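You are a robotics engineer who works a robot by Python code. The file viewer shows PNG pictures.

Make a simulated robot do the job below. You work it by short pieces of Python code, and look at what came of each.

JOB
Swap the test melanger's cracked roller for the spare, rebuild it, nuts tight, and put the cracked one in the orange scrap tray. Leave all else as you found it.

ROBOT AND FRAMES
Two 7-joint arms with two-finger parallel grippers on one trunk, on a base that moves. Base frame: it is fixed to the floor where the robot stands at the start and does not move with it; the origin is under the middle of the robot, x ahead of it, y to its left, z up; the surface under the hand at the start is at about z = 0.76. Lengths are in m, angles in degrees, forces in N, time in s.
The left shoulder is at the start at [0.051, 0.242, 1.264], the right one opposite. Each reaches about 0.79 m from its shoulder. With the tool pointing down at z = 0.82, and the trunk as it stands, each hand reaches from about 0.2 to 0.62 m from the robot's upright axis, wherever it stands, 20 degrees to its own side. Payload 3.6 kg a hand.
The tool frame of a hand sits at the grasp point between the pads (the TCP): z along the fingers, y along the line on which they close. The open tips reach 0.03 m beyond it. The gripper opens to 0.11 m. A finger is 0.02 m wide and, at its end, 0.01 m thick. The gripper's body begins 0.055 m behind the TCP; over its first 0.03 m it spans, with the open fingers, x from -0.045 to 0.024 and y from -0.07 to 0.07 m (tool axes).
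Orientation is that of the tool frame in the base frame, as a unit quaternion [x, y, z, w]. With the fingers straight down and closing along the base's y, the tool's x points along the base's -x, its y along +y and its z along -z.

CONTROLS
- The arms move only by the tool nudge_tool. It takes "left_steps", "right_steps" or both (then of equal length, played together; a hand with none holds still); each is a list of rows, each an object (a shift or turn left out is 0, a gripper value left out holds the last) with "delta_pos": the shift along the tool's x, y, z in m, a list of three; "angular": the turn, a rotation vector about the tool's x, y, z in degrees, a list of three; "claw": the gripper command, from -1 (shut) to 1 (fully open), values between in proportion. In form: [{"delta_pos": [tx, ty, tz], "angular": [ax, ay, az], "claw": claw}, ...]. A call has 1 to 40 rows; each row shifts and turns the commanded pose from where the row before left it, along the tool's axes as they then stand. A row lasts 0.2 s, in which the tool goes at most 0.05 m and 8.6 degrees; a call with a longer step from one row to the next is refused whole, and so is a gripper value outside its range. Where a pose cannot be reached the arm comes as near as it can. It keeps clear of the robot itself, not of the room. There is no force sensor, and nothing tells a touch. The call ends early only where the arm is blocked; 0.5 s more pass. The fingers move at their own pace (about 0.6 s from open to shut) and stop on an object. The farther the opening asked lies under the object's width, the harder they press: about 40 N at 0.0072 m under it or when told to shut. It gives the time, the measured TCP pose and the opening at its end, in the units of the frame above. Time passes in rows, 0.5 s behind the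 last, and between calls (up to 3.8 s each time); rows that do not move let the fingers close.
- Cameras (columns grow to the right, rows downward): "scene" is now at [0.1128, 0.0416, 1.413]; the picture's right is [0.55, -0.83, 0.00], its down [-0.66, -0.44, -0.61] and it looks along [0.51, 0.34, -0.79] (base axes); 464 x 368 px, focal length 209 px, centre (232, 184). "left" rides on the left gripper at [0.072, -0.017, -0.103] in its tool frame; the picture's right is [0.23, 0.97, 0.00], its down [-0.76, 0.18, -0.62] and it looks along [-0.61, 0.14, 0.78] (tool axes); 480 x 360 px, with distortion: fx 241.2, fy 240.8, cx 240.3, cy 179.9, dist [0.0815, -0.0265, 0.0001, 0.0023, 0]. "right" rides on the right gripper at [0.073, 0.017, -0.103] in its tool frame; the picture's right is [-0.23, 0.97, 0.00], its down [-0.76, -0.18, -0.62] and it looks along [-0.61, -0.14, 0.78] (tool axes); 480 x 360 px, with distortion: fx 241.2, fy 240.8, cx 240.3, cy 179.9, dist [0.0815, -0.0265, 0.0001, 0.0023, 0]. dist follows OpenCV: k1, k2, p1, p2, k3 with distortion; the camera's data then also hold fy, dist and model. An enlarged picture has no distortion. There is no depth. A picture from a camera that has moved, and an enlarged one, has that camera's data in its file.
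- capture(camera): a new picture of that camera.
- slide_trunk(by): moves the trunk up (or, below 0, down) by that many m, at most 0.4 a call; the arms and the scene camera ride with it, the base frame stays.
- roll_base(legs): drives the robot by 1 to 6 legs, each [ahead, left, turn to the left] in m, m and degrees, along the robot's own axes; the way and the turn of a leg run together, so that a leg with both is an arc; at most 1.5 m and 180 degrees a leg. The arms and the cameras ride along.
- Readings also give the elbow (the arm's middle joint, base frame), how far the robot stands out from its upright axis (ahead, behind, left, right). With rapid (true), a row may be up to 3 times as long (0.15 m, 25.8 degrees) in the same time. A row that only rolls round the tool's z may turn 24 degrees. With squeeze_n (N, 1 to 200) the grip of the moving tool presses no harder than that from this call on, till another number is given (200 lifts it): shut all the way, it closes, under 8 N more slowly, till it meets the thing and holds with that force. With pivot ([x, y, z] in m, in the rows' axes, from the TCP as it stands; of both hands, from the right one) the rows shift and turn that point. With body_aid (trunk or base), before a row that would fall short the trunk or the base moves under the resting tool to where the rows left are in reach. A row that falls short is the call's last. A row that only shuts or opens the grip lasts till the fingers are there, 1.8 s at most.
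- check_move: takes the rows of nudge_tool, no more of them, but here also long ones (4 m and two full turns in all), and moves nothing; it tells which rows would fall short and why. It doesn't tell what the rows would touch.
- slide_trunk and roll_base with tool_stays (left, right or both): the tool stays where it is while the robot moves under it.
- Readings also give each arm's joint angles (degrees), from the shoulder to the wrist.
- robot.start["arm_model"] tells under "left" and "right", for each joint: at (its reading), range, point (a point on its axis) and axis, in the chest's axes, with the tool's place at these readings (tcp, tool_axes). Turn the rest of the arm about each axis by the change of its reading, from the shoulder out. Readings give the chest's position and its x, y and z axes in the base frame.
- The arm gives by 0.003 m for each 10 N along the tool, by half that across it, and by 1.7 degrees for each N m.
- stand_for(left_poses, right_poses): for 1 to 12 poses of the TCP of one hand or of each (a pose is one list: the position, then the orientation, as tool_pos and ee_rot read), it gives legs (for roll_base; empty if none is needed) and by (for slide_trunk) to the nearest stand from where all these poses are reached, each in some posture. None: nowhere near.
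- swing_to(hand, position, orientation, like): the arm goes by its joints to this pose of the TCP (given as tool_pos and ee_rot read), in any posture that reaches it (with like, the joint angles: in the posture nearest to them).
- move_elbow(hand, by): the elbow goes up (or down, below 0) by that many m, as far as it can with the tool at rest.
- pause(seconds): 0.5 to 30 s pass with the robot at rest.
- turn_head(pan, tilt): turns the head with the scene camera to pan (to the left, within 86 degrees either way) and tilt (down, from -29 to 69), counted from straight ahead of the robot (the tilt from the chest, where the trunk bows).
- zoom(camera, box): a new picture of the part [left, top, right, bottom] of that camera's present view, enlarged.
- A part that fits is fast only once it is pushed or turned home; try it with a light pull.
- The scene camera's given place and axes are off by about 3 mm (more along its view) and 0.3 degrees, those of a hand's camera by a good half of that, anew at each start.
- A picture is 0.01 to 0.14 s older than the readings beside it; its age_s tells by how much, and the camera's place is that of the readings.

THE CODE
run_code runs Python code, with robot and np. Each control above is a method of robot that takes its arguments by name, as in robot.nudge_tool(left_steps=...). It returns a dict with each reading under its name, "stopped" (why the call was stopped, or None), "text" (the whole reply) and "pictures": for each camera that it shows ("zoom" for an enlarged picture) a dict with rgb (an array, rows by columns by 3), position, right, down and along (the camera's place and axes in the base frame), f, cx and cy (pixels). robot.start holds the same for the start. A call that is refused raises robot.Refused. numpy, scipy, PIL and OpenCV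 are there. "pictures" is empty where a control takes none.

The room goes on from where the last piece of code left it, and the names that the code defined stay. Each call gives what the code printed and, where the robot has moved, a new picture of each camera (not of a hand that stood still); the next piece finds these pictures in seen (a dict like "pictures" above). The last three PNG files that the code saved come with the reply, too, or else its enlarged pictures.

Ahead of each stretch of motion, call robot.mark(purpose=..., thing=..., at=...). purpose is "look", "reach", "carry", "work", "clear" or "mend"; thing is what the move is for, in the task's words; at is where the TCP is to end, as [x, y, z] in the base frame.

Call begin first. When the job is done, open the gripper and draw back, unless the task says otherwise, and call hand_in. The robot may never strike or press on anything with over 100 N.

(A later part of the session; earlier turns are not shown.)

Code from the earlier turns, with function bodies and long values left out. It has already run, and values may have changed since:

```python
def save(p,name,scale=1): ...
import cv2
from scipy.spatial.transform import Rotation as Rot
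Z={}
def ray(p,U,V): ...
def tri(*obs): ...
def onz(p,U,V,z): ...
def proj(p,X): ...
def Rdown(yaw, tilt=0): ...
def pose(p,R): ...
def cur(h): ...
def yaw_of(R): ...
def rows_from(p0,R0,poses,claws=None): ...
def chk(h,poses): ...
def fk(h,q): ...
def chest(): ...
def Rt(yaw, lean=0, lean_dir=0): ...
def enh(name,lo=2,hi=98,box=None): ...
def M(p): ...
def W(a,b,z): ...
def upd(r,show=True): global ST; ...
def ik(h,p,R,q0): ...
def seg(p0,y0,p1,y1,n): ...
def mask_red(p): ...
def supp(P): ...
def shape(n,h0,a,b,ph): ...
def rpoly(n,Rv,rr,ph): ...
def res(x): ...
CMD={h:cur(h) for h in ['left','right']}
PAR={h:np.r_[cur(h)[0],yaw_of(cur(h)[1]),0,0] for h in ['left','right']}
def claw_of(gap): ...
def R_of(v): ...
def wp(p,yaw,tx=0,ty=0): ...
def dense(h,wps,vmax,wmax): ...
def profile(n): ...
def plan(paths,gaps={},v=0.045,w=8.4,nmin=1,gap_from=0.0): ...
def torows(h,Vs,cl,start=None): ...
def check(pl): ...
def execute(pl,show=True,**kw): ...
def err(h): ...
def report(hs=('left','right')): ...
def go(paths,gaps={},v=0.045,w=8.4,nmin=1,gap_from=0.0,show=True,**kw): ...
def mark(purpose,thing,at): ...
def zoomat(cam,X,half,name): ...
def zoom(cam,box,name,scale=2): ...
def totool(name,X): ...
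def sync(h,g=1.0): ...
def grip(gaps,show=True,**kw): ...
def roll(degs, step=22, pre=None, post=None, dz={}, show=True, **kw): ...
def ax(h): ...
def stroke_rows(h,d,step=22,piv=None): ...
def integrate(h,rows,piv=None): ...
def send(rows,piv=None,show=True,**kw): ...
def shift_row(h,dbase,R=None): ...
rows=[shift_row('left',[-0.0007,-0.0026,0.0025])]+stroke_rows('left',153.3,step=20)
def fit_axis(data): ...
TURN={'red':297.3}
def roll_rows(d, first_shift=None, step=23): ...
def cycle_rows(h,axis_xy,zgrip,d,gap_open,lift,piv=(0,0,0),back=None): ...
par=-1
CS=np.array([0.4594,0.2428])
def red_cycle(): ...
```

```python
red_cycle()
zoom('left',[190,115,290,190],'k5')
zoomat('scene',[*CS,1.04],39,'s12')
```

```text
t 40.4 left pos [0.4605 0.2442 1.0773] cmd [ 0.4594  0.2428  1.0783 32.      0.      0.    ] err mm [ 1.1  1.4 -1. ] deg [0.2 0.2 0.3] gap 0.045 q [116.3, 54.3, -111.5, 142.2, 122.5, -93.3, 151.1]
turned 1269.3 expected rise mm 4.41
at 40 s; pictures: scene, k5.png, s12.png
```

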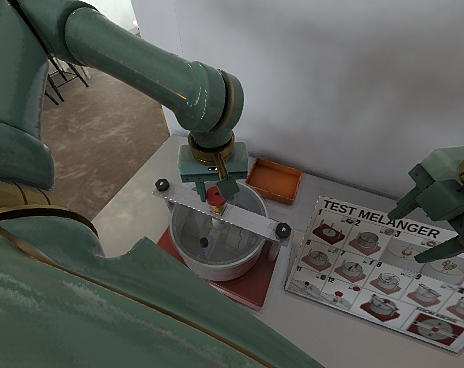

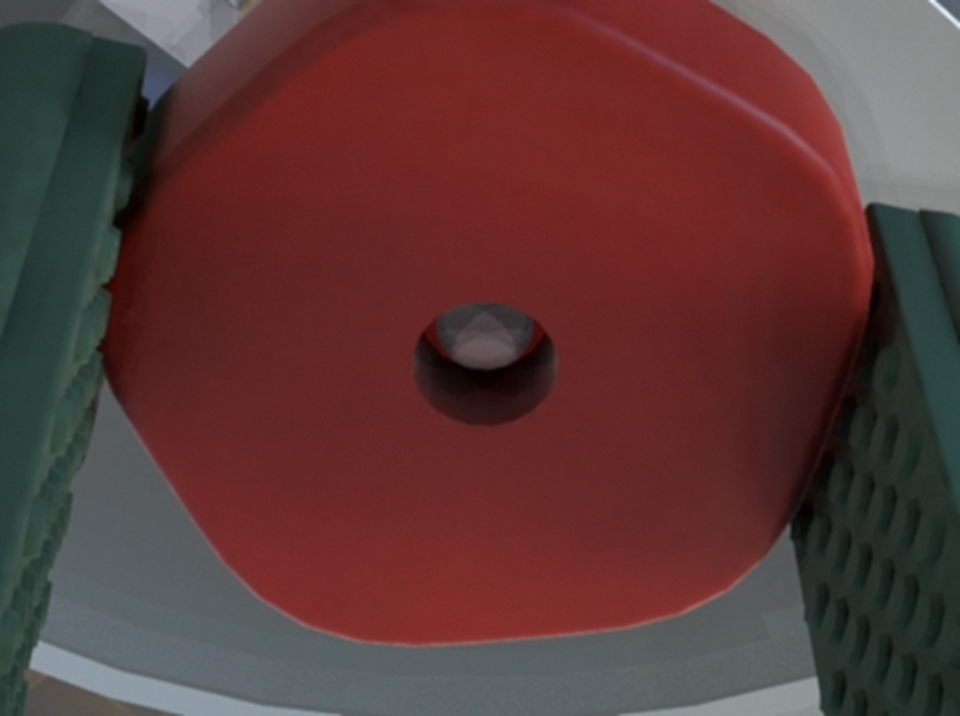

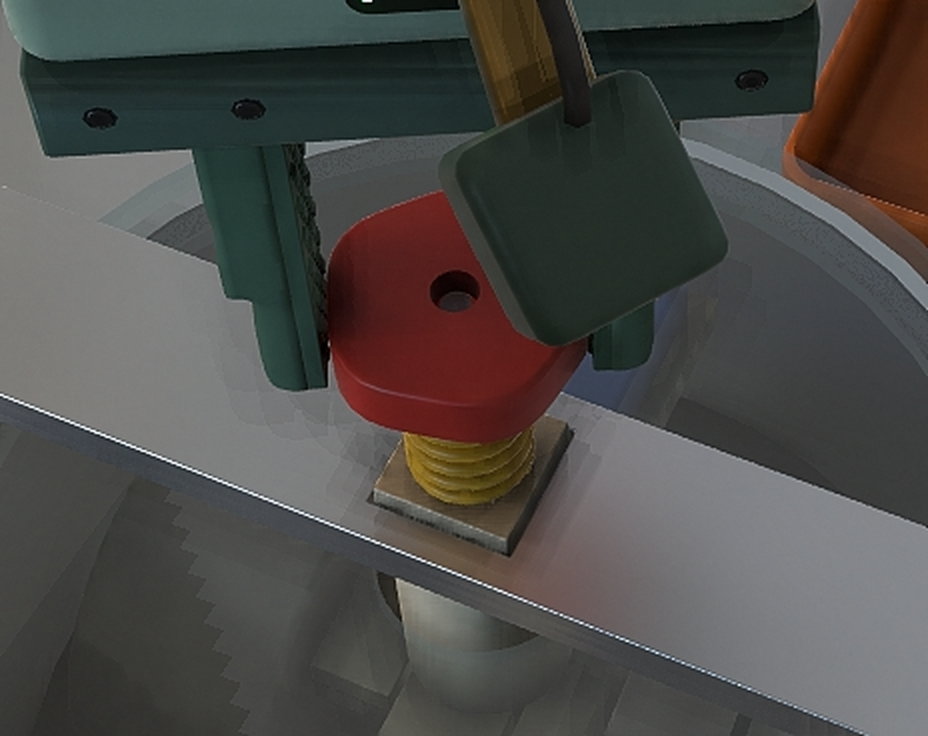

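```python
red_cycle()
zoom('left',[190,115,290,190],'k6')
zoomat('scene',[*CS,1.04],39,'s13')
```

```text
t 48.7 left pos [0.4609 0.2437 1.081 ] cmd [ 0.4594  0.2428  1.0794 32.      0.      0.    ] err mm [1.5 0.9 1.6] deg [0.2 0.2 0.4] gap 0.045 q [118.3, 54.0, -112.6, 142.2, 123.3, -92.4, 150.7]
turned 1593.3 expected rise mm 5.53
at 49 s; pictures: scene, left, k6.png, s13.png
```

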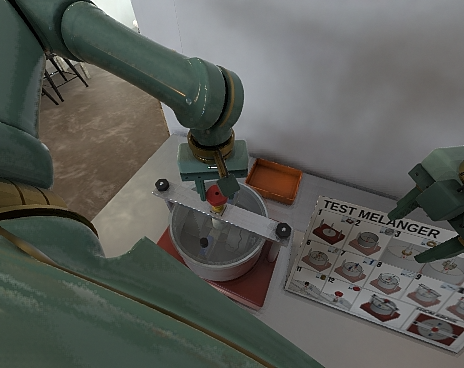

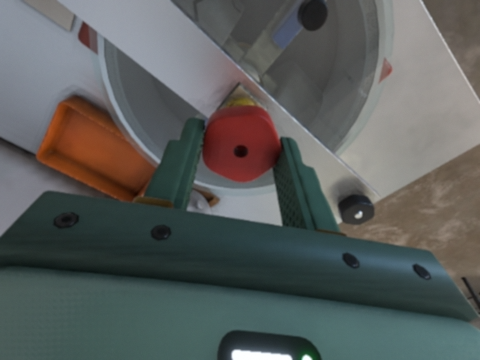

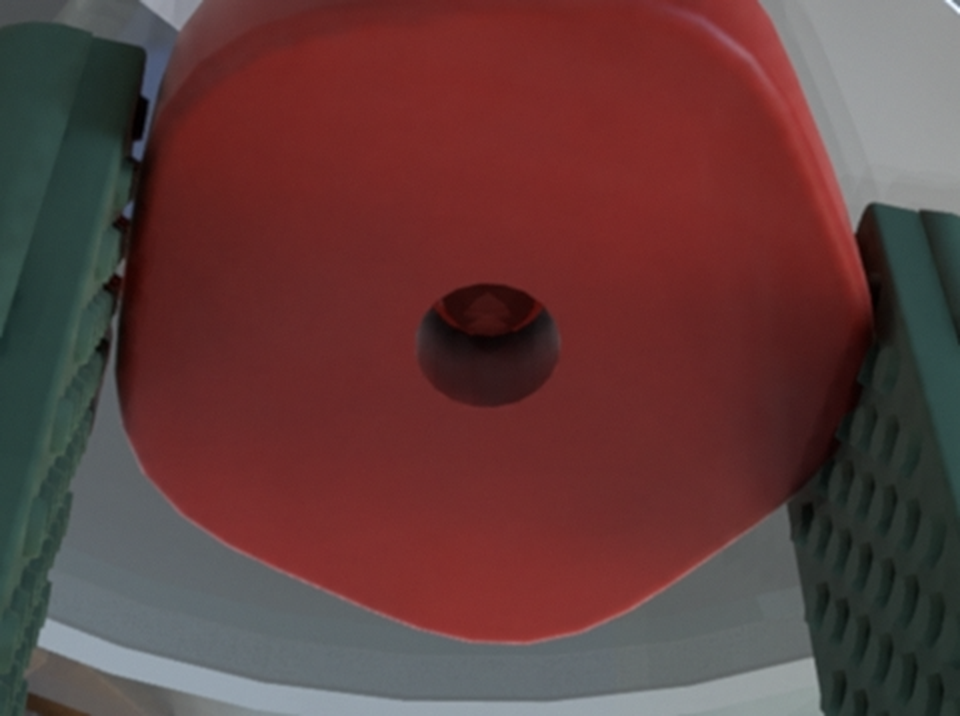

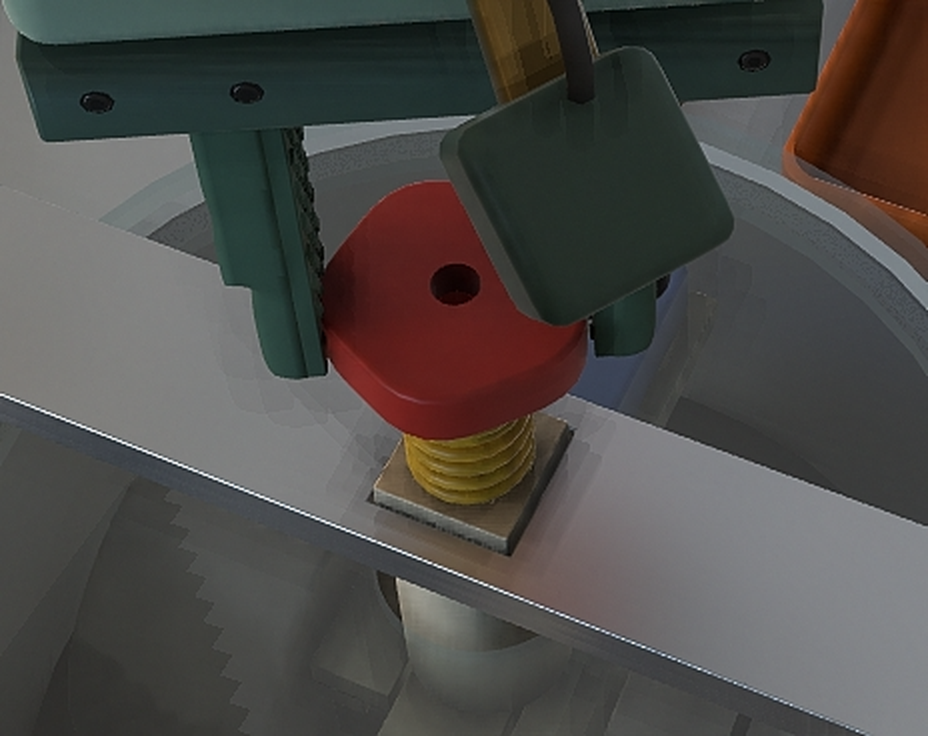

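```python
mark('carry','red knob nut',[0.375,0.50,0.79])
v=PAR['left'].copy();v[2]+=0.005
r=go({'left':[v]},v=0.004)
zoom('left',[190,115,290,190],'k7')
zoomat('scene',[*CS,1.04],39,'s14')
```

```text
t 49.4 left pos [0.4603 0.2436 1.0861] cmd [ 0.4594  0.2428  1.0844 32.      0.      0.    ] err mm [0.9 0.8 1.7] deg [0.1 0.1 0.3] gap 0.045 q [119.2, 54.1, -112.3, 142.1, 124.6, -92.8, 150.3]
at 49 s; pictures: scene, left, k7.png, s14.png
```

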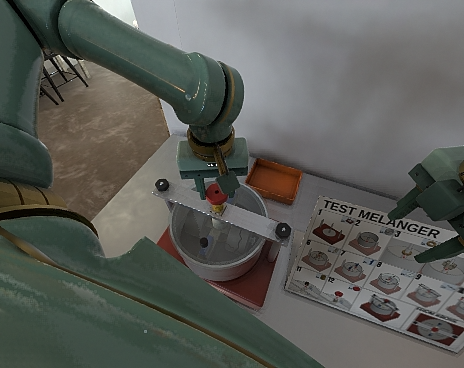

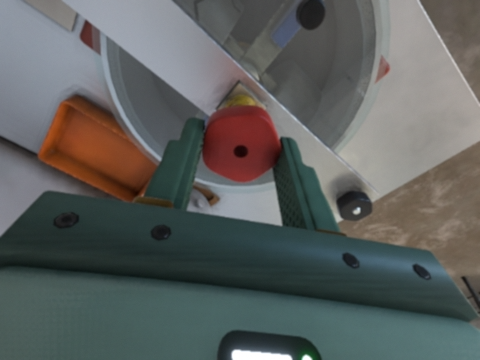

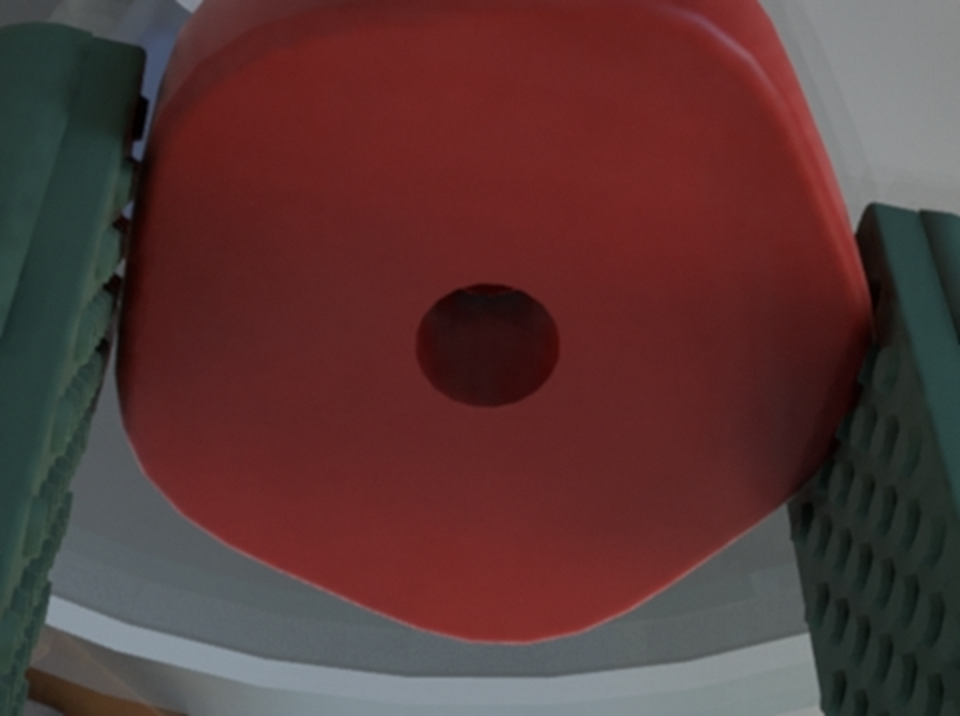

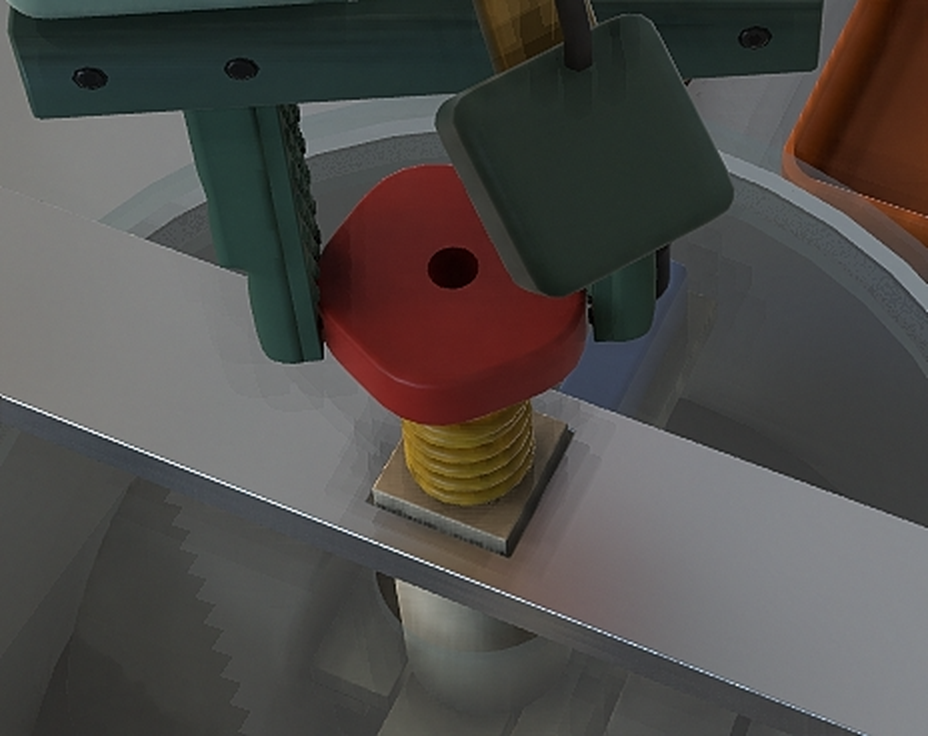

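```python
REC={'red':dict(pose=PAR['left'].copy(),rise=0.0111,hole_px=(488,345))}
KN=np.array([0.375,0.495])
r=go({'left':[wp([*CS,1.105],32),wp([0.445,0.29,1.125],32),wp([0.385,0.47,1.09],32),wp([*KN,0.98],32),wp([*KN,0.85],32)]})
zoomat('scene',[*CS,1.03],39,'s15')
```

```text
Traceback (most recent call last):
  File "code38", line 4, in <module>
    r=go({'left':[wp([*CS,1.105],32),wp([0.445,0.29,1.125],32),wp([0.385,0.47,1.09],32),wp([*KN,0.98],32),wp([*KN,0.85],32)]})
  File "code27", line 59, in go
    if 'every row is in reach' not in t or 'short' in t: raise RuntimeError(t)
                                                         ^^^^^^^^^^^^^^^^^^^^^
RuntimeError: left hand would fall short: row 2, 3, 4, 5, 6, 7, 8, 9 (row 2: joint 4 at its end (1 is at the shoulder); short by 0.012 m and 0.0 degrees; another posture of the arm reaches the last pose; with body_aid the robot looks for a place from which the rows are in reach)
at 49 s; pictures: scene
```

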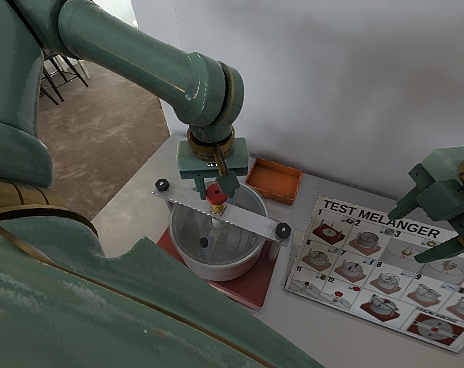

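```python
r=go({'left':[wp([*CS,1.105],32),wp([0.468,0.29,1.12],32),wp([0.462,0.45,1.085],32),wp([0.41,0.505,0.98],32),wp([*KN,0.85],32)]})
zoomat('scene',[*CS,1.03],39,'s15')
```

```text
t 52.5 left pos [0.3731 0.4967 0.8515] cmd [ 0.375  0.495  0.85  32.     0.     0.   ] err mm [-1.9  1.7  1.5] deg [-0.1 -0.   0.2] gap 0.045 q [102.2, 103.6, -147.9, 124.9, 69.7, -60.5, 89.5]
at 53 s; pictures: scene, left, s15.png
```

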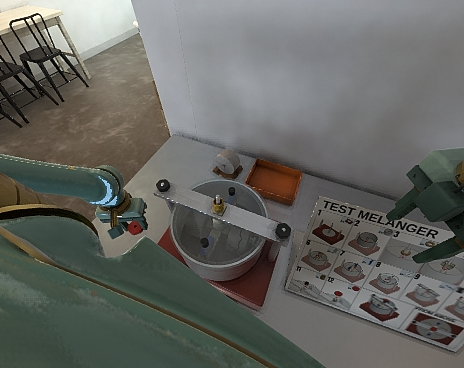

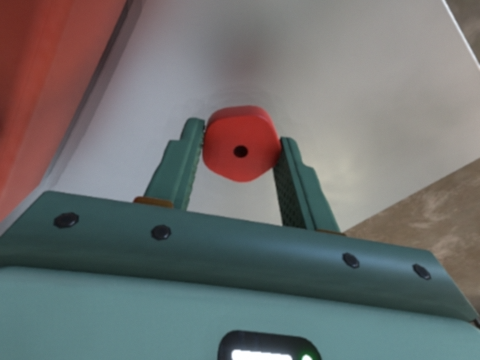

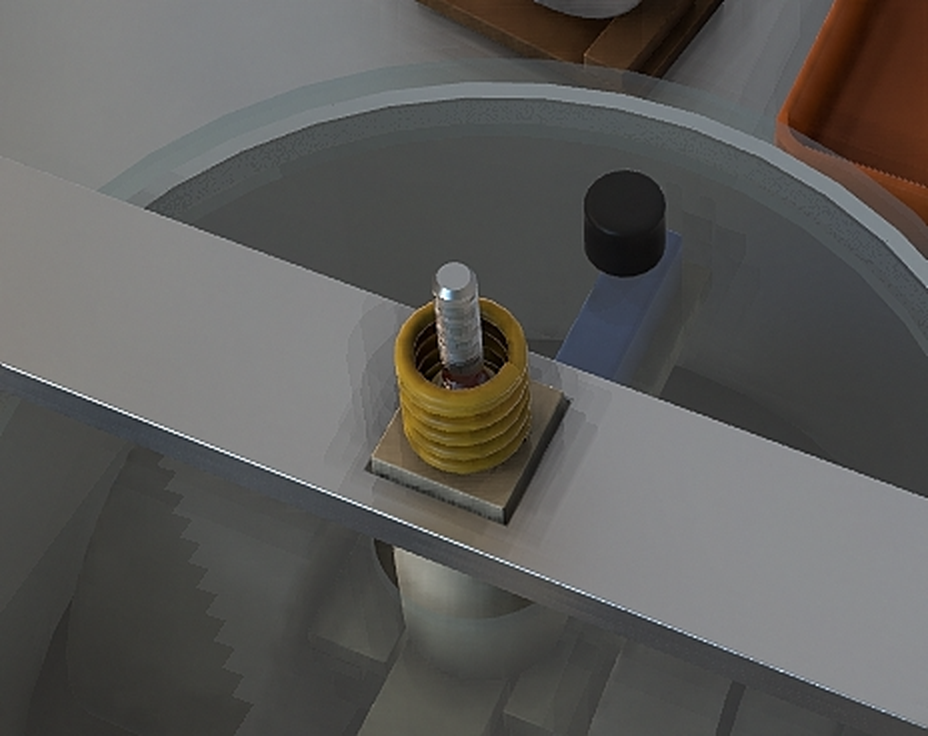

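```python
def on_axis(name,U,V,xy):
    o,d=ray(name,U,V);t=((np.array(xy)-o[:2])@d[:2])/(d[:2]@d[:2]);return (o+t*d).round(4)
for uv in [(455,275),(461,343),(468,438)]: print(on_axis('s15',*uv,CS))
zoom('left',[340,130,480,240],'l11');zoom('left',[380,0,480,80],'l12')
def edge_pts(p,a,b,half=6,n=25,sign=None):
    if isinstance(p,str):p=Z[p]
    from scipy.ndimage import map_coordinates,gaussian_filter
    s=p.get('scale',1);g=gaussian_filter(p['rgb'].astype(float).mean(2),0.7);a=np.array(a)/s;b=np.array(b)/s;t=(b-a)/np.linalg.norm(b-a);nn=np.array([-t[1],t[0]]);out=[]
    k=np.arange(-half,half,0.1)
    for f in np.linspace(0,1,n):
        c=a+(b-a)*f;P=c+k[:,None]*nn;v=map_coordinates(g,[P[:,1]-.5,P[:,0]-.5],order=3,mode='nearest');dv=np.gradient(v)
        i=np.argmax(np.abs(dv) if sign is None else sign*dv);out.append(P[i]*s)
    return np.array(out)
Z['Lc']=dict(robot.capture(camera='left')['pictures']['left'])
e1=edge_pts('Lc',(360,224),(470,164),4);e2=edge_pts('L',(410,52),(365,137),4)
f1=edge_pts('Lc',(447,10),(476,62),4);f2=edge_pts('L',(290,5),(410,25),4)
for z in [0.75,0.76,0.77]:
    A=np.array([onz('Lc',*p,z) for p in e1]);B=np.array([onz('L',*p,z) for p in e2]);ca=np.polyfit(A[:,0],A[:,1],1);cb=np.polyfit(B[:,0],B[:,1],1)
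    A2=np.array([onz('Lc',*p,z) for p in f1]);B2=np.array([onz('L',*p,z) for p in f2]);da=np.polyfit(A2[:,1],A2[:,0],1);db=np.polyfit(B2[:,1],B2[:,0],1)
    print(z,'left edge y@0.4',np.polyval(ca,0.4).round(4),np.polyval(cb,0.4).round(4),ca[0].round(3),cb[0].round(3),A[[0,-1],0],B[[0,-1],0],'front x@0.6',np.polyval(da,0.6).round(4),np.polyval(db,0.6).round(4))
```

```text
[0.4593 0.2429 1.0599]
[0.4593 0.243  1.0383]
[0.4591 0.2433 1.0053]
0.75 left edge y@0.4 0.7098 0.7042 0.078 0.076 [0.3788 0.2622] [0.2653 0.4477] front x@0.6 0.2307 0.2315
0.76 left edge y@0.4 0.697 0.6978 0.079 0.076 [0.376 0.265] [0.2647 0.4437] front x@0.6 0.2345 0.2312
0.77 left edge y@0.4 0.6842 0.6914 0.079 0.076 [0.3731 0.2679] [0.2641 0.4397] front x@0.6 0.2383 0.2308
at 53 s; pictures: l11.png, l12.png
```

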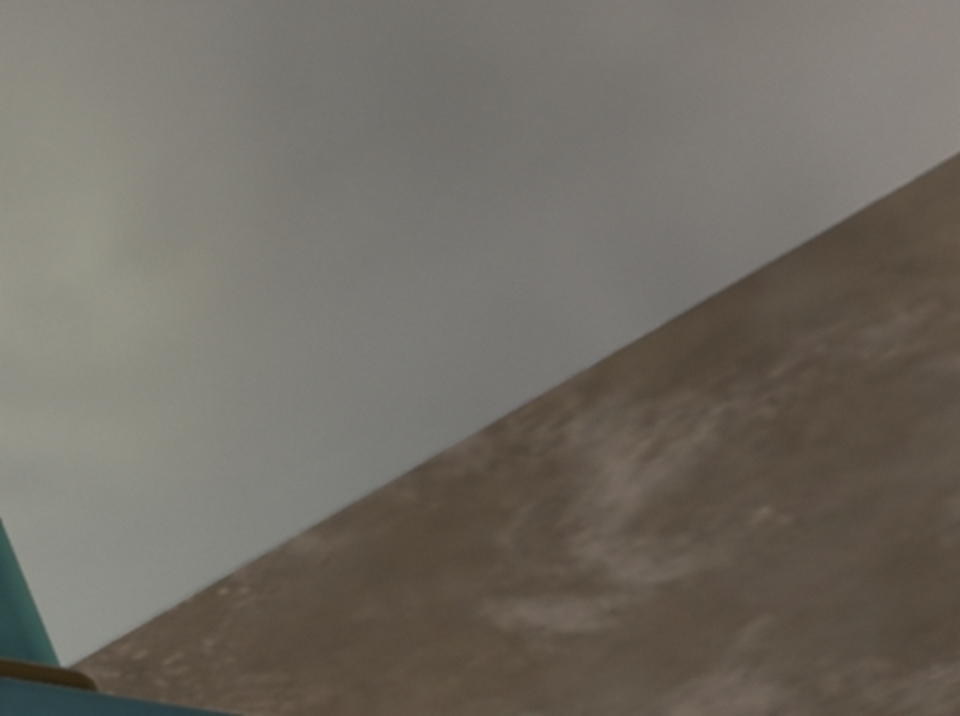

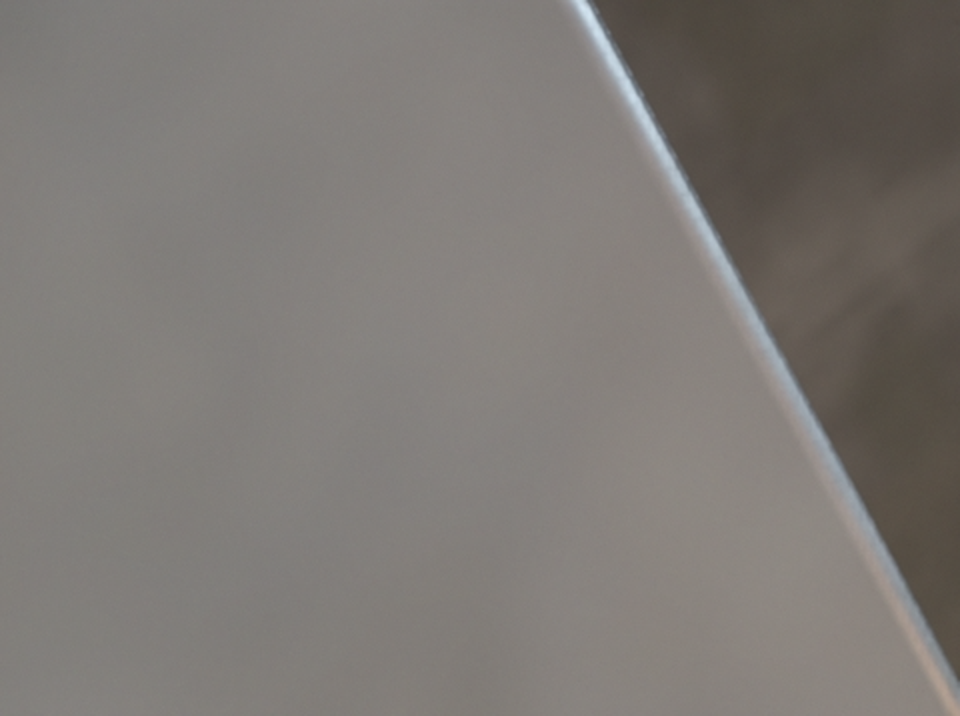

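```python
r=go({'left':[wp([*KN,0.805],32)]},v=0.025,show=True)
r=go({'left':[wp([*KN,0.795],32)]},v=0.005)
zoom('left',[140,60,340,210],'k8')
```

```text
t 53.4 left pos [0.374  0.4966 0.8073] cmd [ 0.375  0.495  0.805 32.     0.     0.   ] err mm [-1.   1.6  2.3] deg [-0.1 -0.   0.2] gap 0.045 q [89.0, 88.9, -147.8, 117.4, 58.0, -43.3, 100.0]
t 54.2 left pos [0.3741 0.4953 0.7983] cmd [ 0.375  0.495  0.795 32.     0.     0.   ] err mm [-0.9  0.3  3.3] deg [-0.1 -0.   0.2] gap 0.045 q [87.4, 86.8, -147.8, 116.5, 56.0, -41.6, 102.5]
at 54 s; pictures: scene, left, k8.png
```

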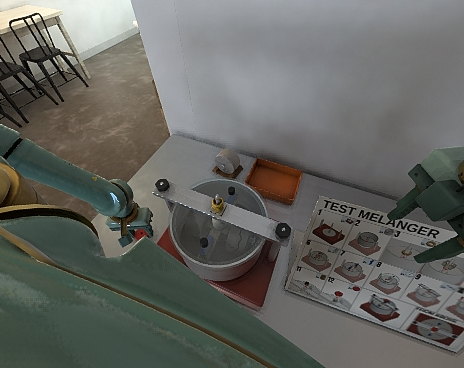

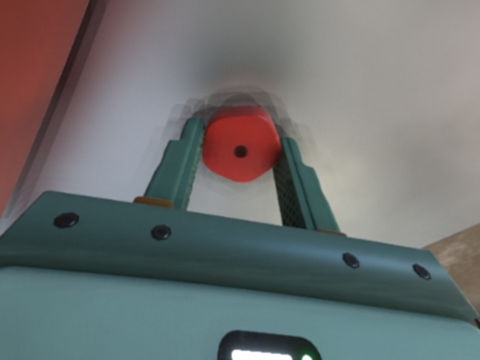

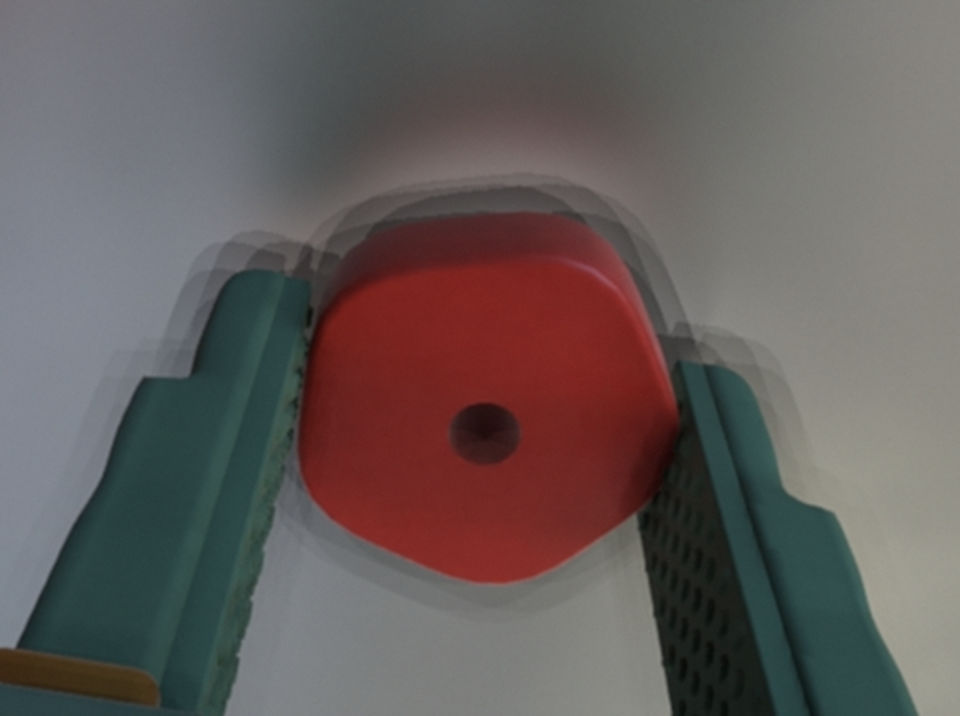

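```python
def snap(cam): 
    p=dict(robot.capture(camera=cam)['pictures'][cam]);return p
def shift_between(a,b,box):
    from scipy.ndimage import gaussian_filter
    A=gaussian_filter(a['rgb'].astype(np.float32).mean(2),1);B=gaussian_filter(b['rgb'].astype(np.float32).mean(2),1)
    m=np.zeros(A.shape,np.uint8);m[box[1]:box[3],box[0]:box[2]]=1
    Wm=np.eye(2,3,dtype=np.float32)
    cc,Wm=cv2.findTransformECC(A[box[1]:box[3],box[0]:box[2]].copy(),B[box[1]:box[3],box[0]:box[2]].copy(),Wm,cv2.MOTION_TRANSLATION,(3,200,1e-7),None,1)
    return Wm[:,2].round(2),round(cc,3)
a=zoom('scene',[115,205,165,245],'t0',1)
r=go({'left':[wp([*KN,0.793],32)]},v=0.005)
b=zoom('scene',[115,205,165,245],'t1',1)
print(shift_between(a,b,[150,120,330,330]),'expected for 2mm',proj(a,[*KN,0.79])-proj(a,[*KN,0.792]))
```

```text
t 54.6 left pos [0.374  0.4953 0.7983] cmd [ 0.375  0.495  0.793 32.     0.     0.   ] err mm [-1.   0.3  5.3] deg [0.  0.  0.2] gap 0.045 q [87.2, 86.6, -147.7, 116.3, 56.0, -41.4, 102.5]
(array([ 0.45, -0.5 ], dtype=float32), 0.994) expected for 2mm [2.02302973 2.47423736]
at 55 s; pictures: scene, t0.png, t1.png
```

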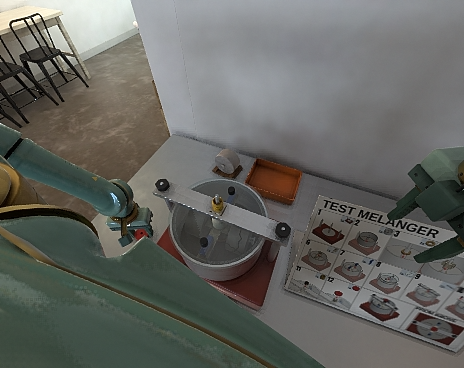

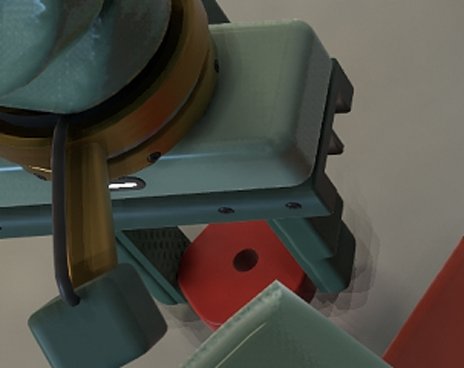

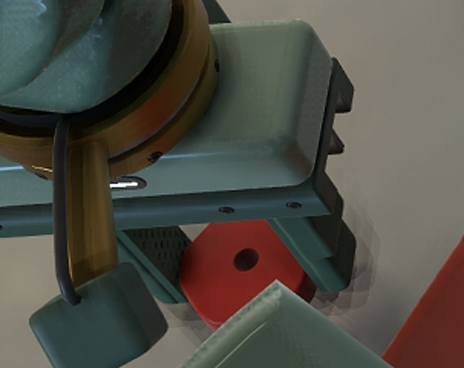

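```python
REC['red']['table']=wp([*KN,0.7962],32)
mark('clear','red knob nut',[*KN,0.85])
r=send({'left':[shift_row('left',[0,0,0.002]),{'claw':claw_of(0.06)}]})
zoom('left',[190,115,290,190],'k9')
mark('reach','spring',[*CS,1.042])
r=go({'left':[wp([*KN,0.86],32),wp([0.41,0.505,0.98],32),wp([0.462,0.45,1.09],32),wp([0.468,0.30,1.12],32),wp([*CS,1.095],32)]},gaps={'left':0.05},gap_from=0.3)
zoom('left',[170,70,310,175],'l13')
```

```text
t 55.3 left pos [0.3748 0.4959 0.7959] cmd [ 0.375  0.495  0.795 32.     0.     0.   ] err mm [-0.2  0.9  0.9] deg [-0.   0.1  0.2] gap 0.0599 q [87.0, 86.5, -147.7, 116.1, 55.8, -41.2, 102.5]
t 58.4 left pos [0.4616 0.2433 1.0971] cmd [ 0.4594  0.2428  1.095  32.      0.      0.    ] err mm [2.2 0.5 2.1] deg [0.1 0.  0.2] gap 0.0498 q [90.7, 55.9, -78.7, 141.6, 135.3, -119.5, 164.5]
at 58 s; pictures: scene, left, k9.png, l13.png
```

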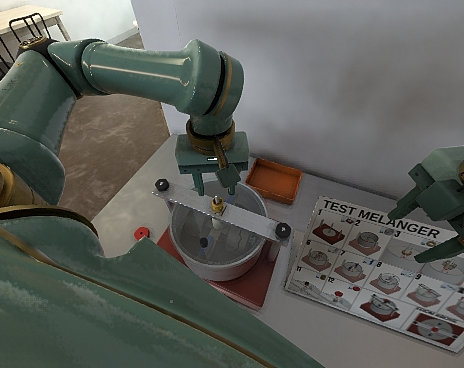

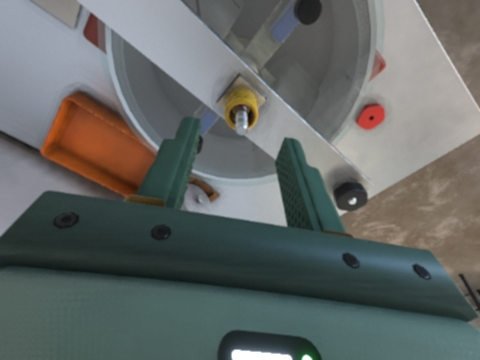

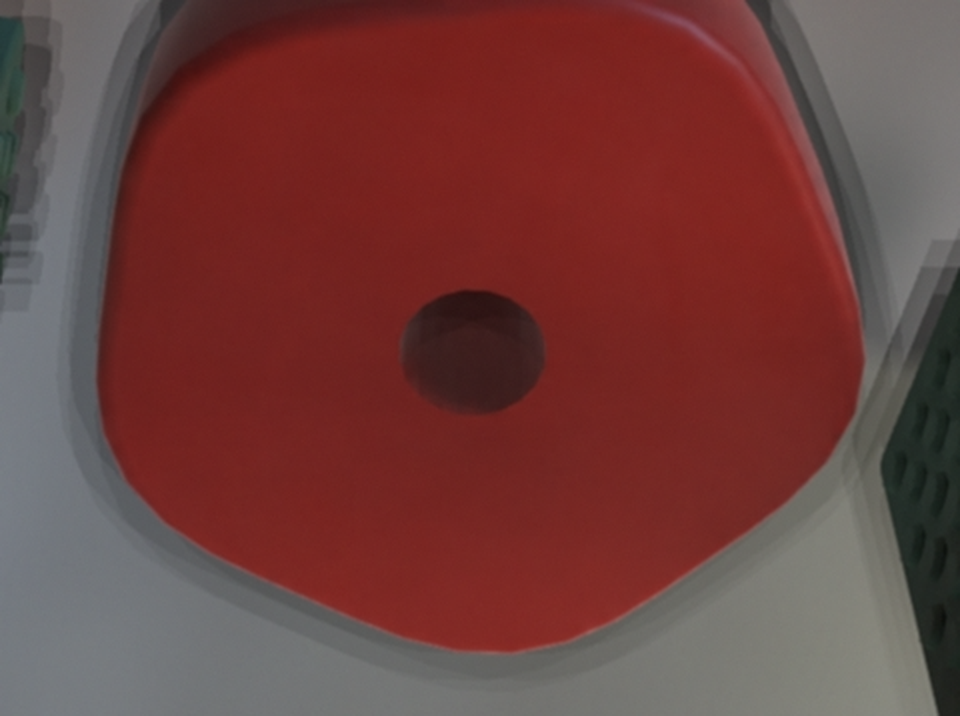

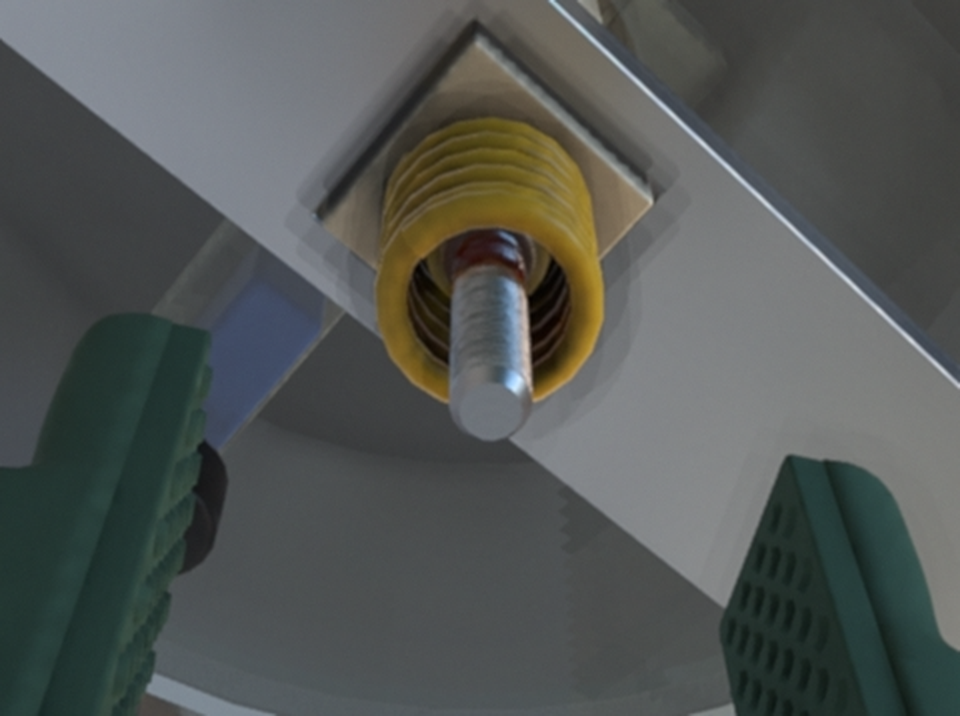

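```python
DCAM={'left':np.array([0.0016,0,0]),'right':np.zeros(3)}
_zoom2=zoom
def zoom(cam,box,name,scale=2):
    p=_zoom2(cam,box,name,scale)
    if cam!='scene': p['position']=np.array(p['position'])+cur(cam)[1].apply(DCAM[cam])
    return p
for k in ['l13','k9']: Z[k]['position']=np.array(Z[k]['position'])+Z[k]['tool'][1].apply(DCAM['left'])
print('stud',onz('l13',490,407,1.0565),'spring top',onz('l13',490,297,1.034),on_axis('l13',490,297,onz('l13',490,407,1.0565)[:2]))
print('square',[M(onz('l13',*p,1.005)) for p in [(479,35),(652,203),(322,222)]])
print('spring OD',np.linalg.norm(onz('l13',377,297,1.033)-onz('l13',604,297,1.033)),'ID',np.linalg.norm(onz('l13',409,297,1.033)-onz('l13',571,297,1.033)))
print('knob on table',onz('k9',473,352,0.7816))
sync('left',0.8)
r=go({'left':[wp([*CS,1.042],32)]},v=0.025)
grip({'left':0},squeeze_n=15)
zoom('left',[170,90,310,195],'l14')
```

```text
stud [0.4572 0.2434 1.0565] spring top [0.4562 0.2427 1.034 ] [0.4571 0.2435 1.0312]
square [array([-0.0175, -0.0133,  1.005 ]), array([-0.0165,  0.0147,  1.005 ]), array([ 0.0109, -0.0137,  1.005 ])]
spring OD 0.023971024175032666 ID 0.01704142012861605
knob on table [0.3726 0.493  0.7816]
t 59.6 left pos [0.4604 0.2412 1.0421] cmd [ 0.4594  0.2428  1.042  32.      0.      0.    ] err mm [ 1.  -1.6  0.1] deg [-0.1  0.2  0.3] gap 0.0498 q [78.8, 55.7, -79.6, 141.8, 121.4, -117.1, 162.3]
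t 62.1 left pos [0.4606 0.2412 1.0422] cmd [ 0.4594  0.2428  1.042  32.      0.      0.    ] err mm [ 1.2 -1.6  0.2] deg [0.2 0.1 0.3] gap 0.0235 q [79.1, 55.6, -79.9, 141.9, 121.4, -117.1, 162.5]
at 62 s; pictures: scene, left, l14.png
```

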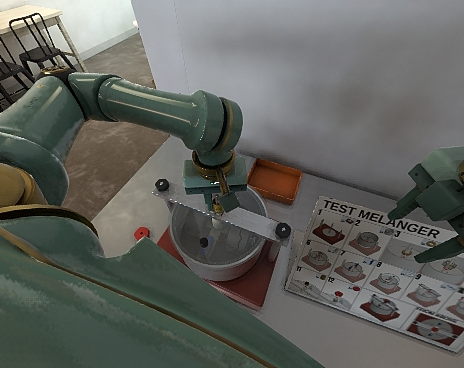

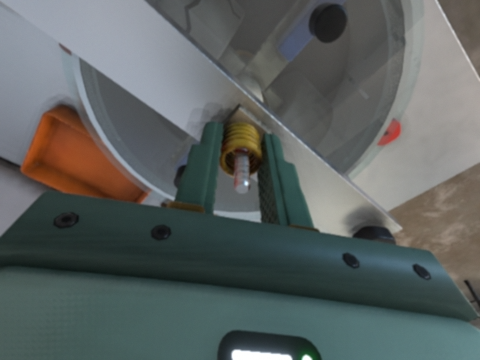

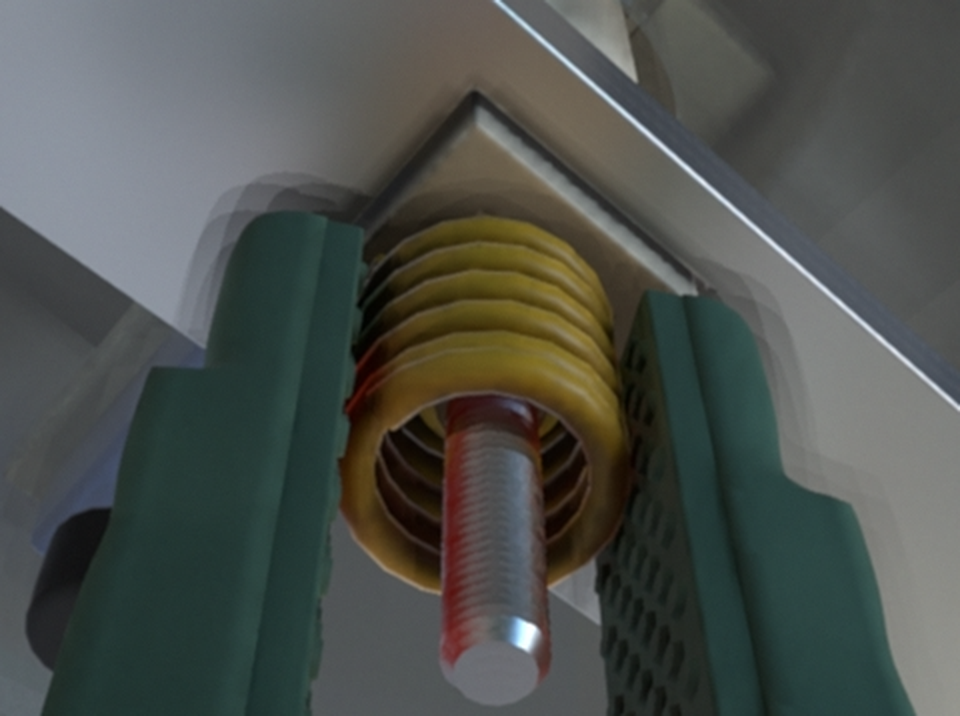

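```python
REC['spring']=dict(pose=PAR['left'].copy(),actual=cur('left')[0].copy())
SP=np.array([0.37,0.57])
mark('carry','spring',[*SP,0.797])
r=go({'left':[wp([*CS,1.075],32),wp([*CS,1.11],32),wp([0.468,0.30,1.128],32),wp([0.462,0.46,1.095],32),wp([0.40,0.55,0.98],32),wp([*SP,0.86],32),wp([*SP,0.807],32)]})
zoom('left',[140,60,340,210],'l15')
```

```text
t 65.9 left pos [0.3684 0.57   0.8072] cmd [ 0.37   0.57   0.807 32.     0.     0.   ] err mm [-1.6  0.   0.2] deg [-0.1  0.2 -0.2] gap 0.0235 q [79.9, 96.2, -136.1, 107.9, 73.4, -38.1, 73.0]
at 66 s; pictures: scene, left, l15.png
```

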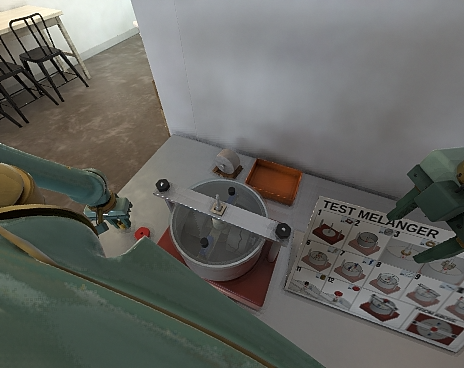

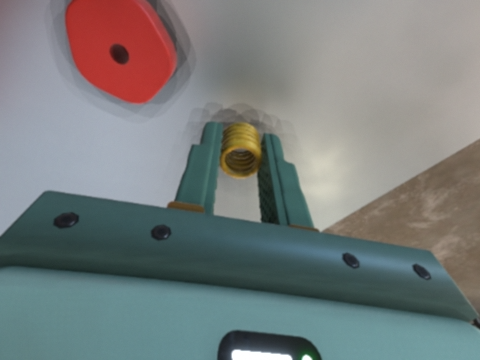

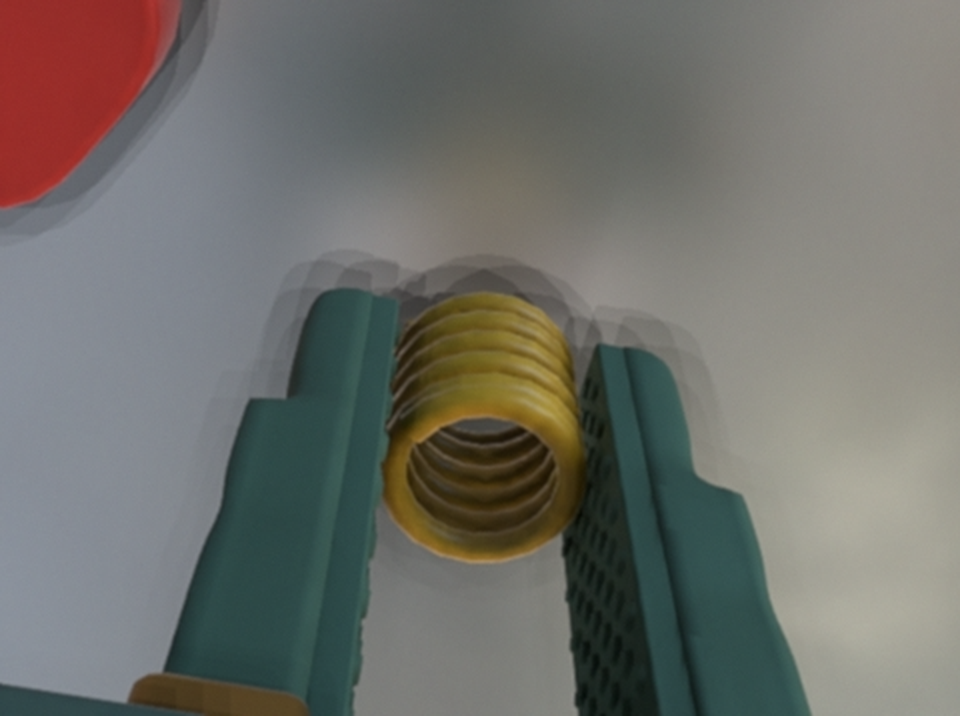

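```python
r=go({'left':[wp([*SP,0.7945],32)]},v=0.006)
zoom('left',[140,60,340,210],'l16')
```

```text
t 67.0 left pos [0.3687 0.5689 0.7946] cmd [ 0.37    0.57    0.7945 32.      0.      0.    ] err mm [-1.3 -1.1  0.1] deg [-0.1  0.3 -0.2] gap 0.0235 q [78.6, 93.0, -137.8, 105.4, 71.9, -34.3, 74.3]
at 67 s; pictures: scene, left, l16.png
```

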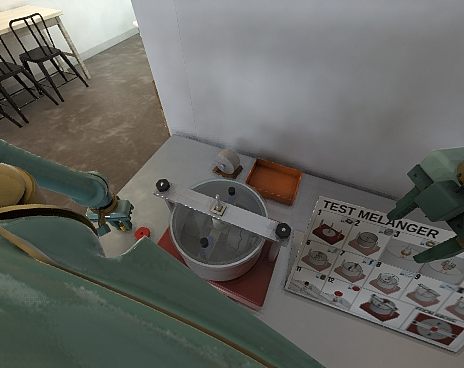

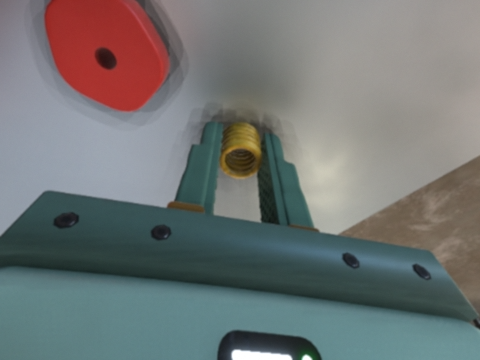

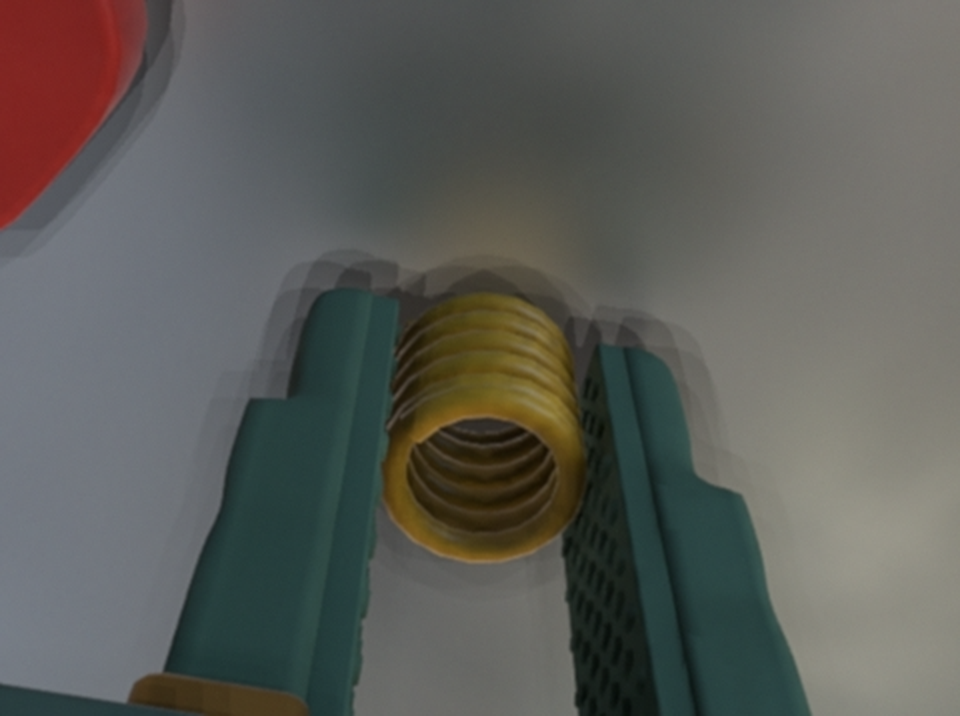

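```python
r=go({'left':[wp([*SP,0.792],32)]},v=0.006)
zoom('left',[140,60,340,210],'l17')
```

```text
t 67.6 left pos [0.369  0.5688 0.7937] cmd [ 0.37   0.57   0.792 32.     0.     0.   ] err mm [-1.  -1.2  1.7] deg [-0.1  0.2 -0.2] gap 0.0236 q [78.4, 92.8, -137.9, 105.4, 71.2, -33.8, 74.9]
at 68 s; pictures: scene, l17.png
```

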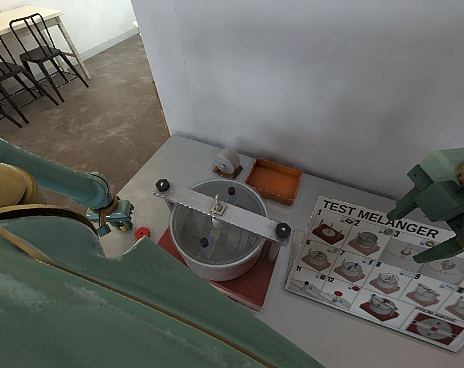

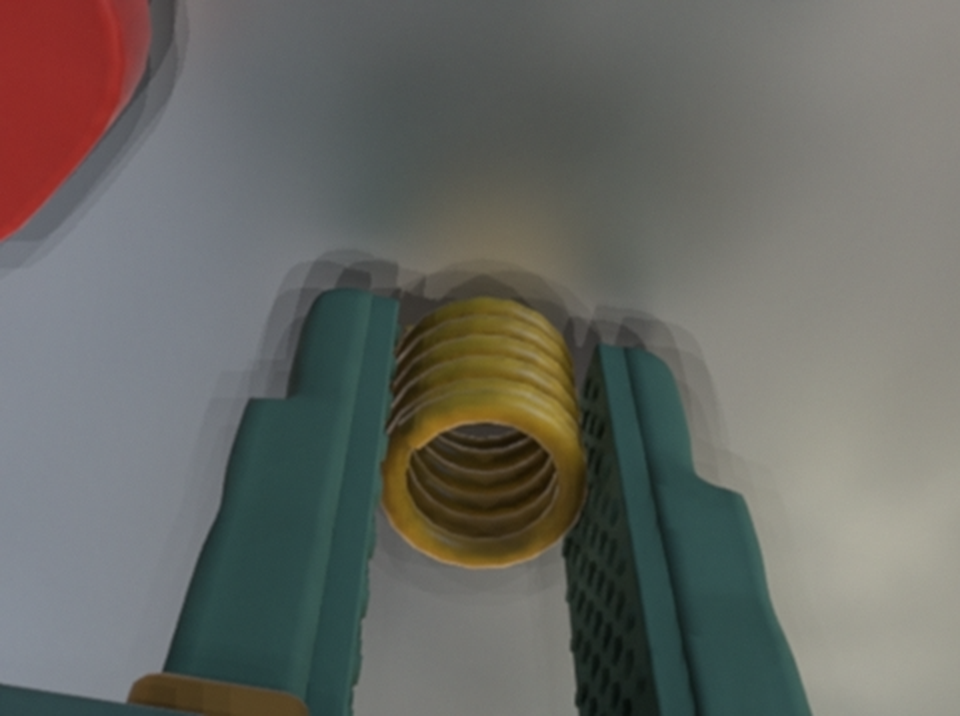

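```python
REC['spring']['table']=wp([*SP,0.7943],32)
mark('clear','spring',[*SP,0.86])
r=send({'left':[shift_row('left',[0,0,0.0015]),{'claw':claw_of(0.05)}]},squeeze_n=200)
zoom('left',[140,60,340,210],'l18')
LS=np.array([0.4480,0.3902]);RS=np.array([0.4715,0.0958])
for y in [-235.3,-295.3]:
    pl=plan({'left':[wp([*SP,0.87],30),wp([0.41,0.56,1.0],-20),wp([0.455,0.47,1.08],-130),wp([*LS,1.08],y),wp([*LS,1.036],y)]});print(y,len(pl['left'][0]),check(pl))
pl=plan({'left':[wp([*SP,0.87],30),wp([0.41,0.56,1.0],-20),wp([0.455,0.47,1.08],-130),wp([*LS,1.08],-235),wp([*LS,1.036],-235),wp([*LS,1.036],45)]});print(check(pl))
pl=plan({'right':[wp([*RS,1.08],-295.3),wp([*RS,1.036],-295.3),wp([*RS,1.036],4.7)]});print(check(pl))
```

```text
t 68.3 left pos [0.3683 0.5702 0.7926] cmd [ 0.37    0.57    0.7935 32.      0.      0.    ] err mm [-1.7  0.2 -0.9] deg [0. 0. 0.] gap 0.0497 q [78.3, 92.8, -137.9, 105.3, 71.3, -33.7, 75.1]
-235.3 36 every row is in reach
-295.3 43 every row is in reach
every row is in reach
every row is in reach
at 68 s; pictures: scene, left, l18.png
```

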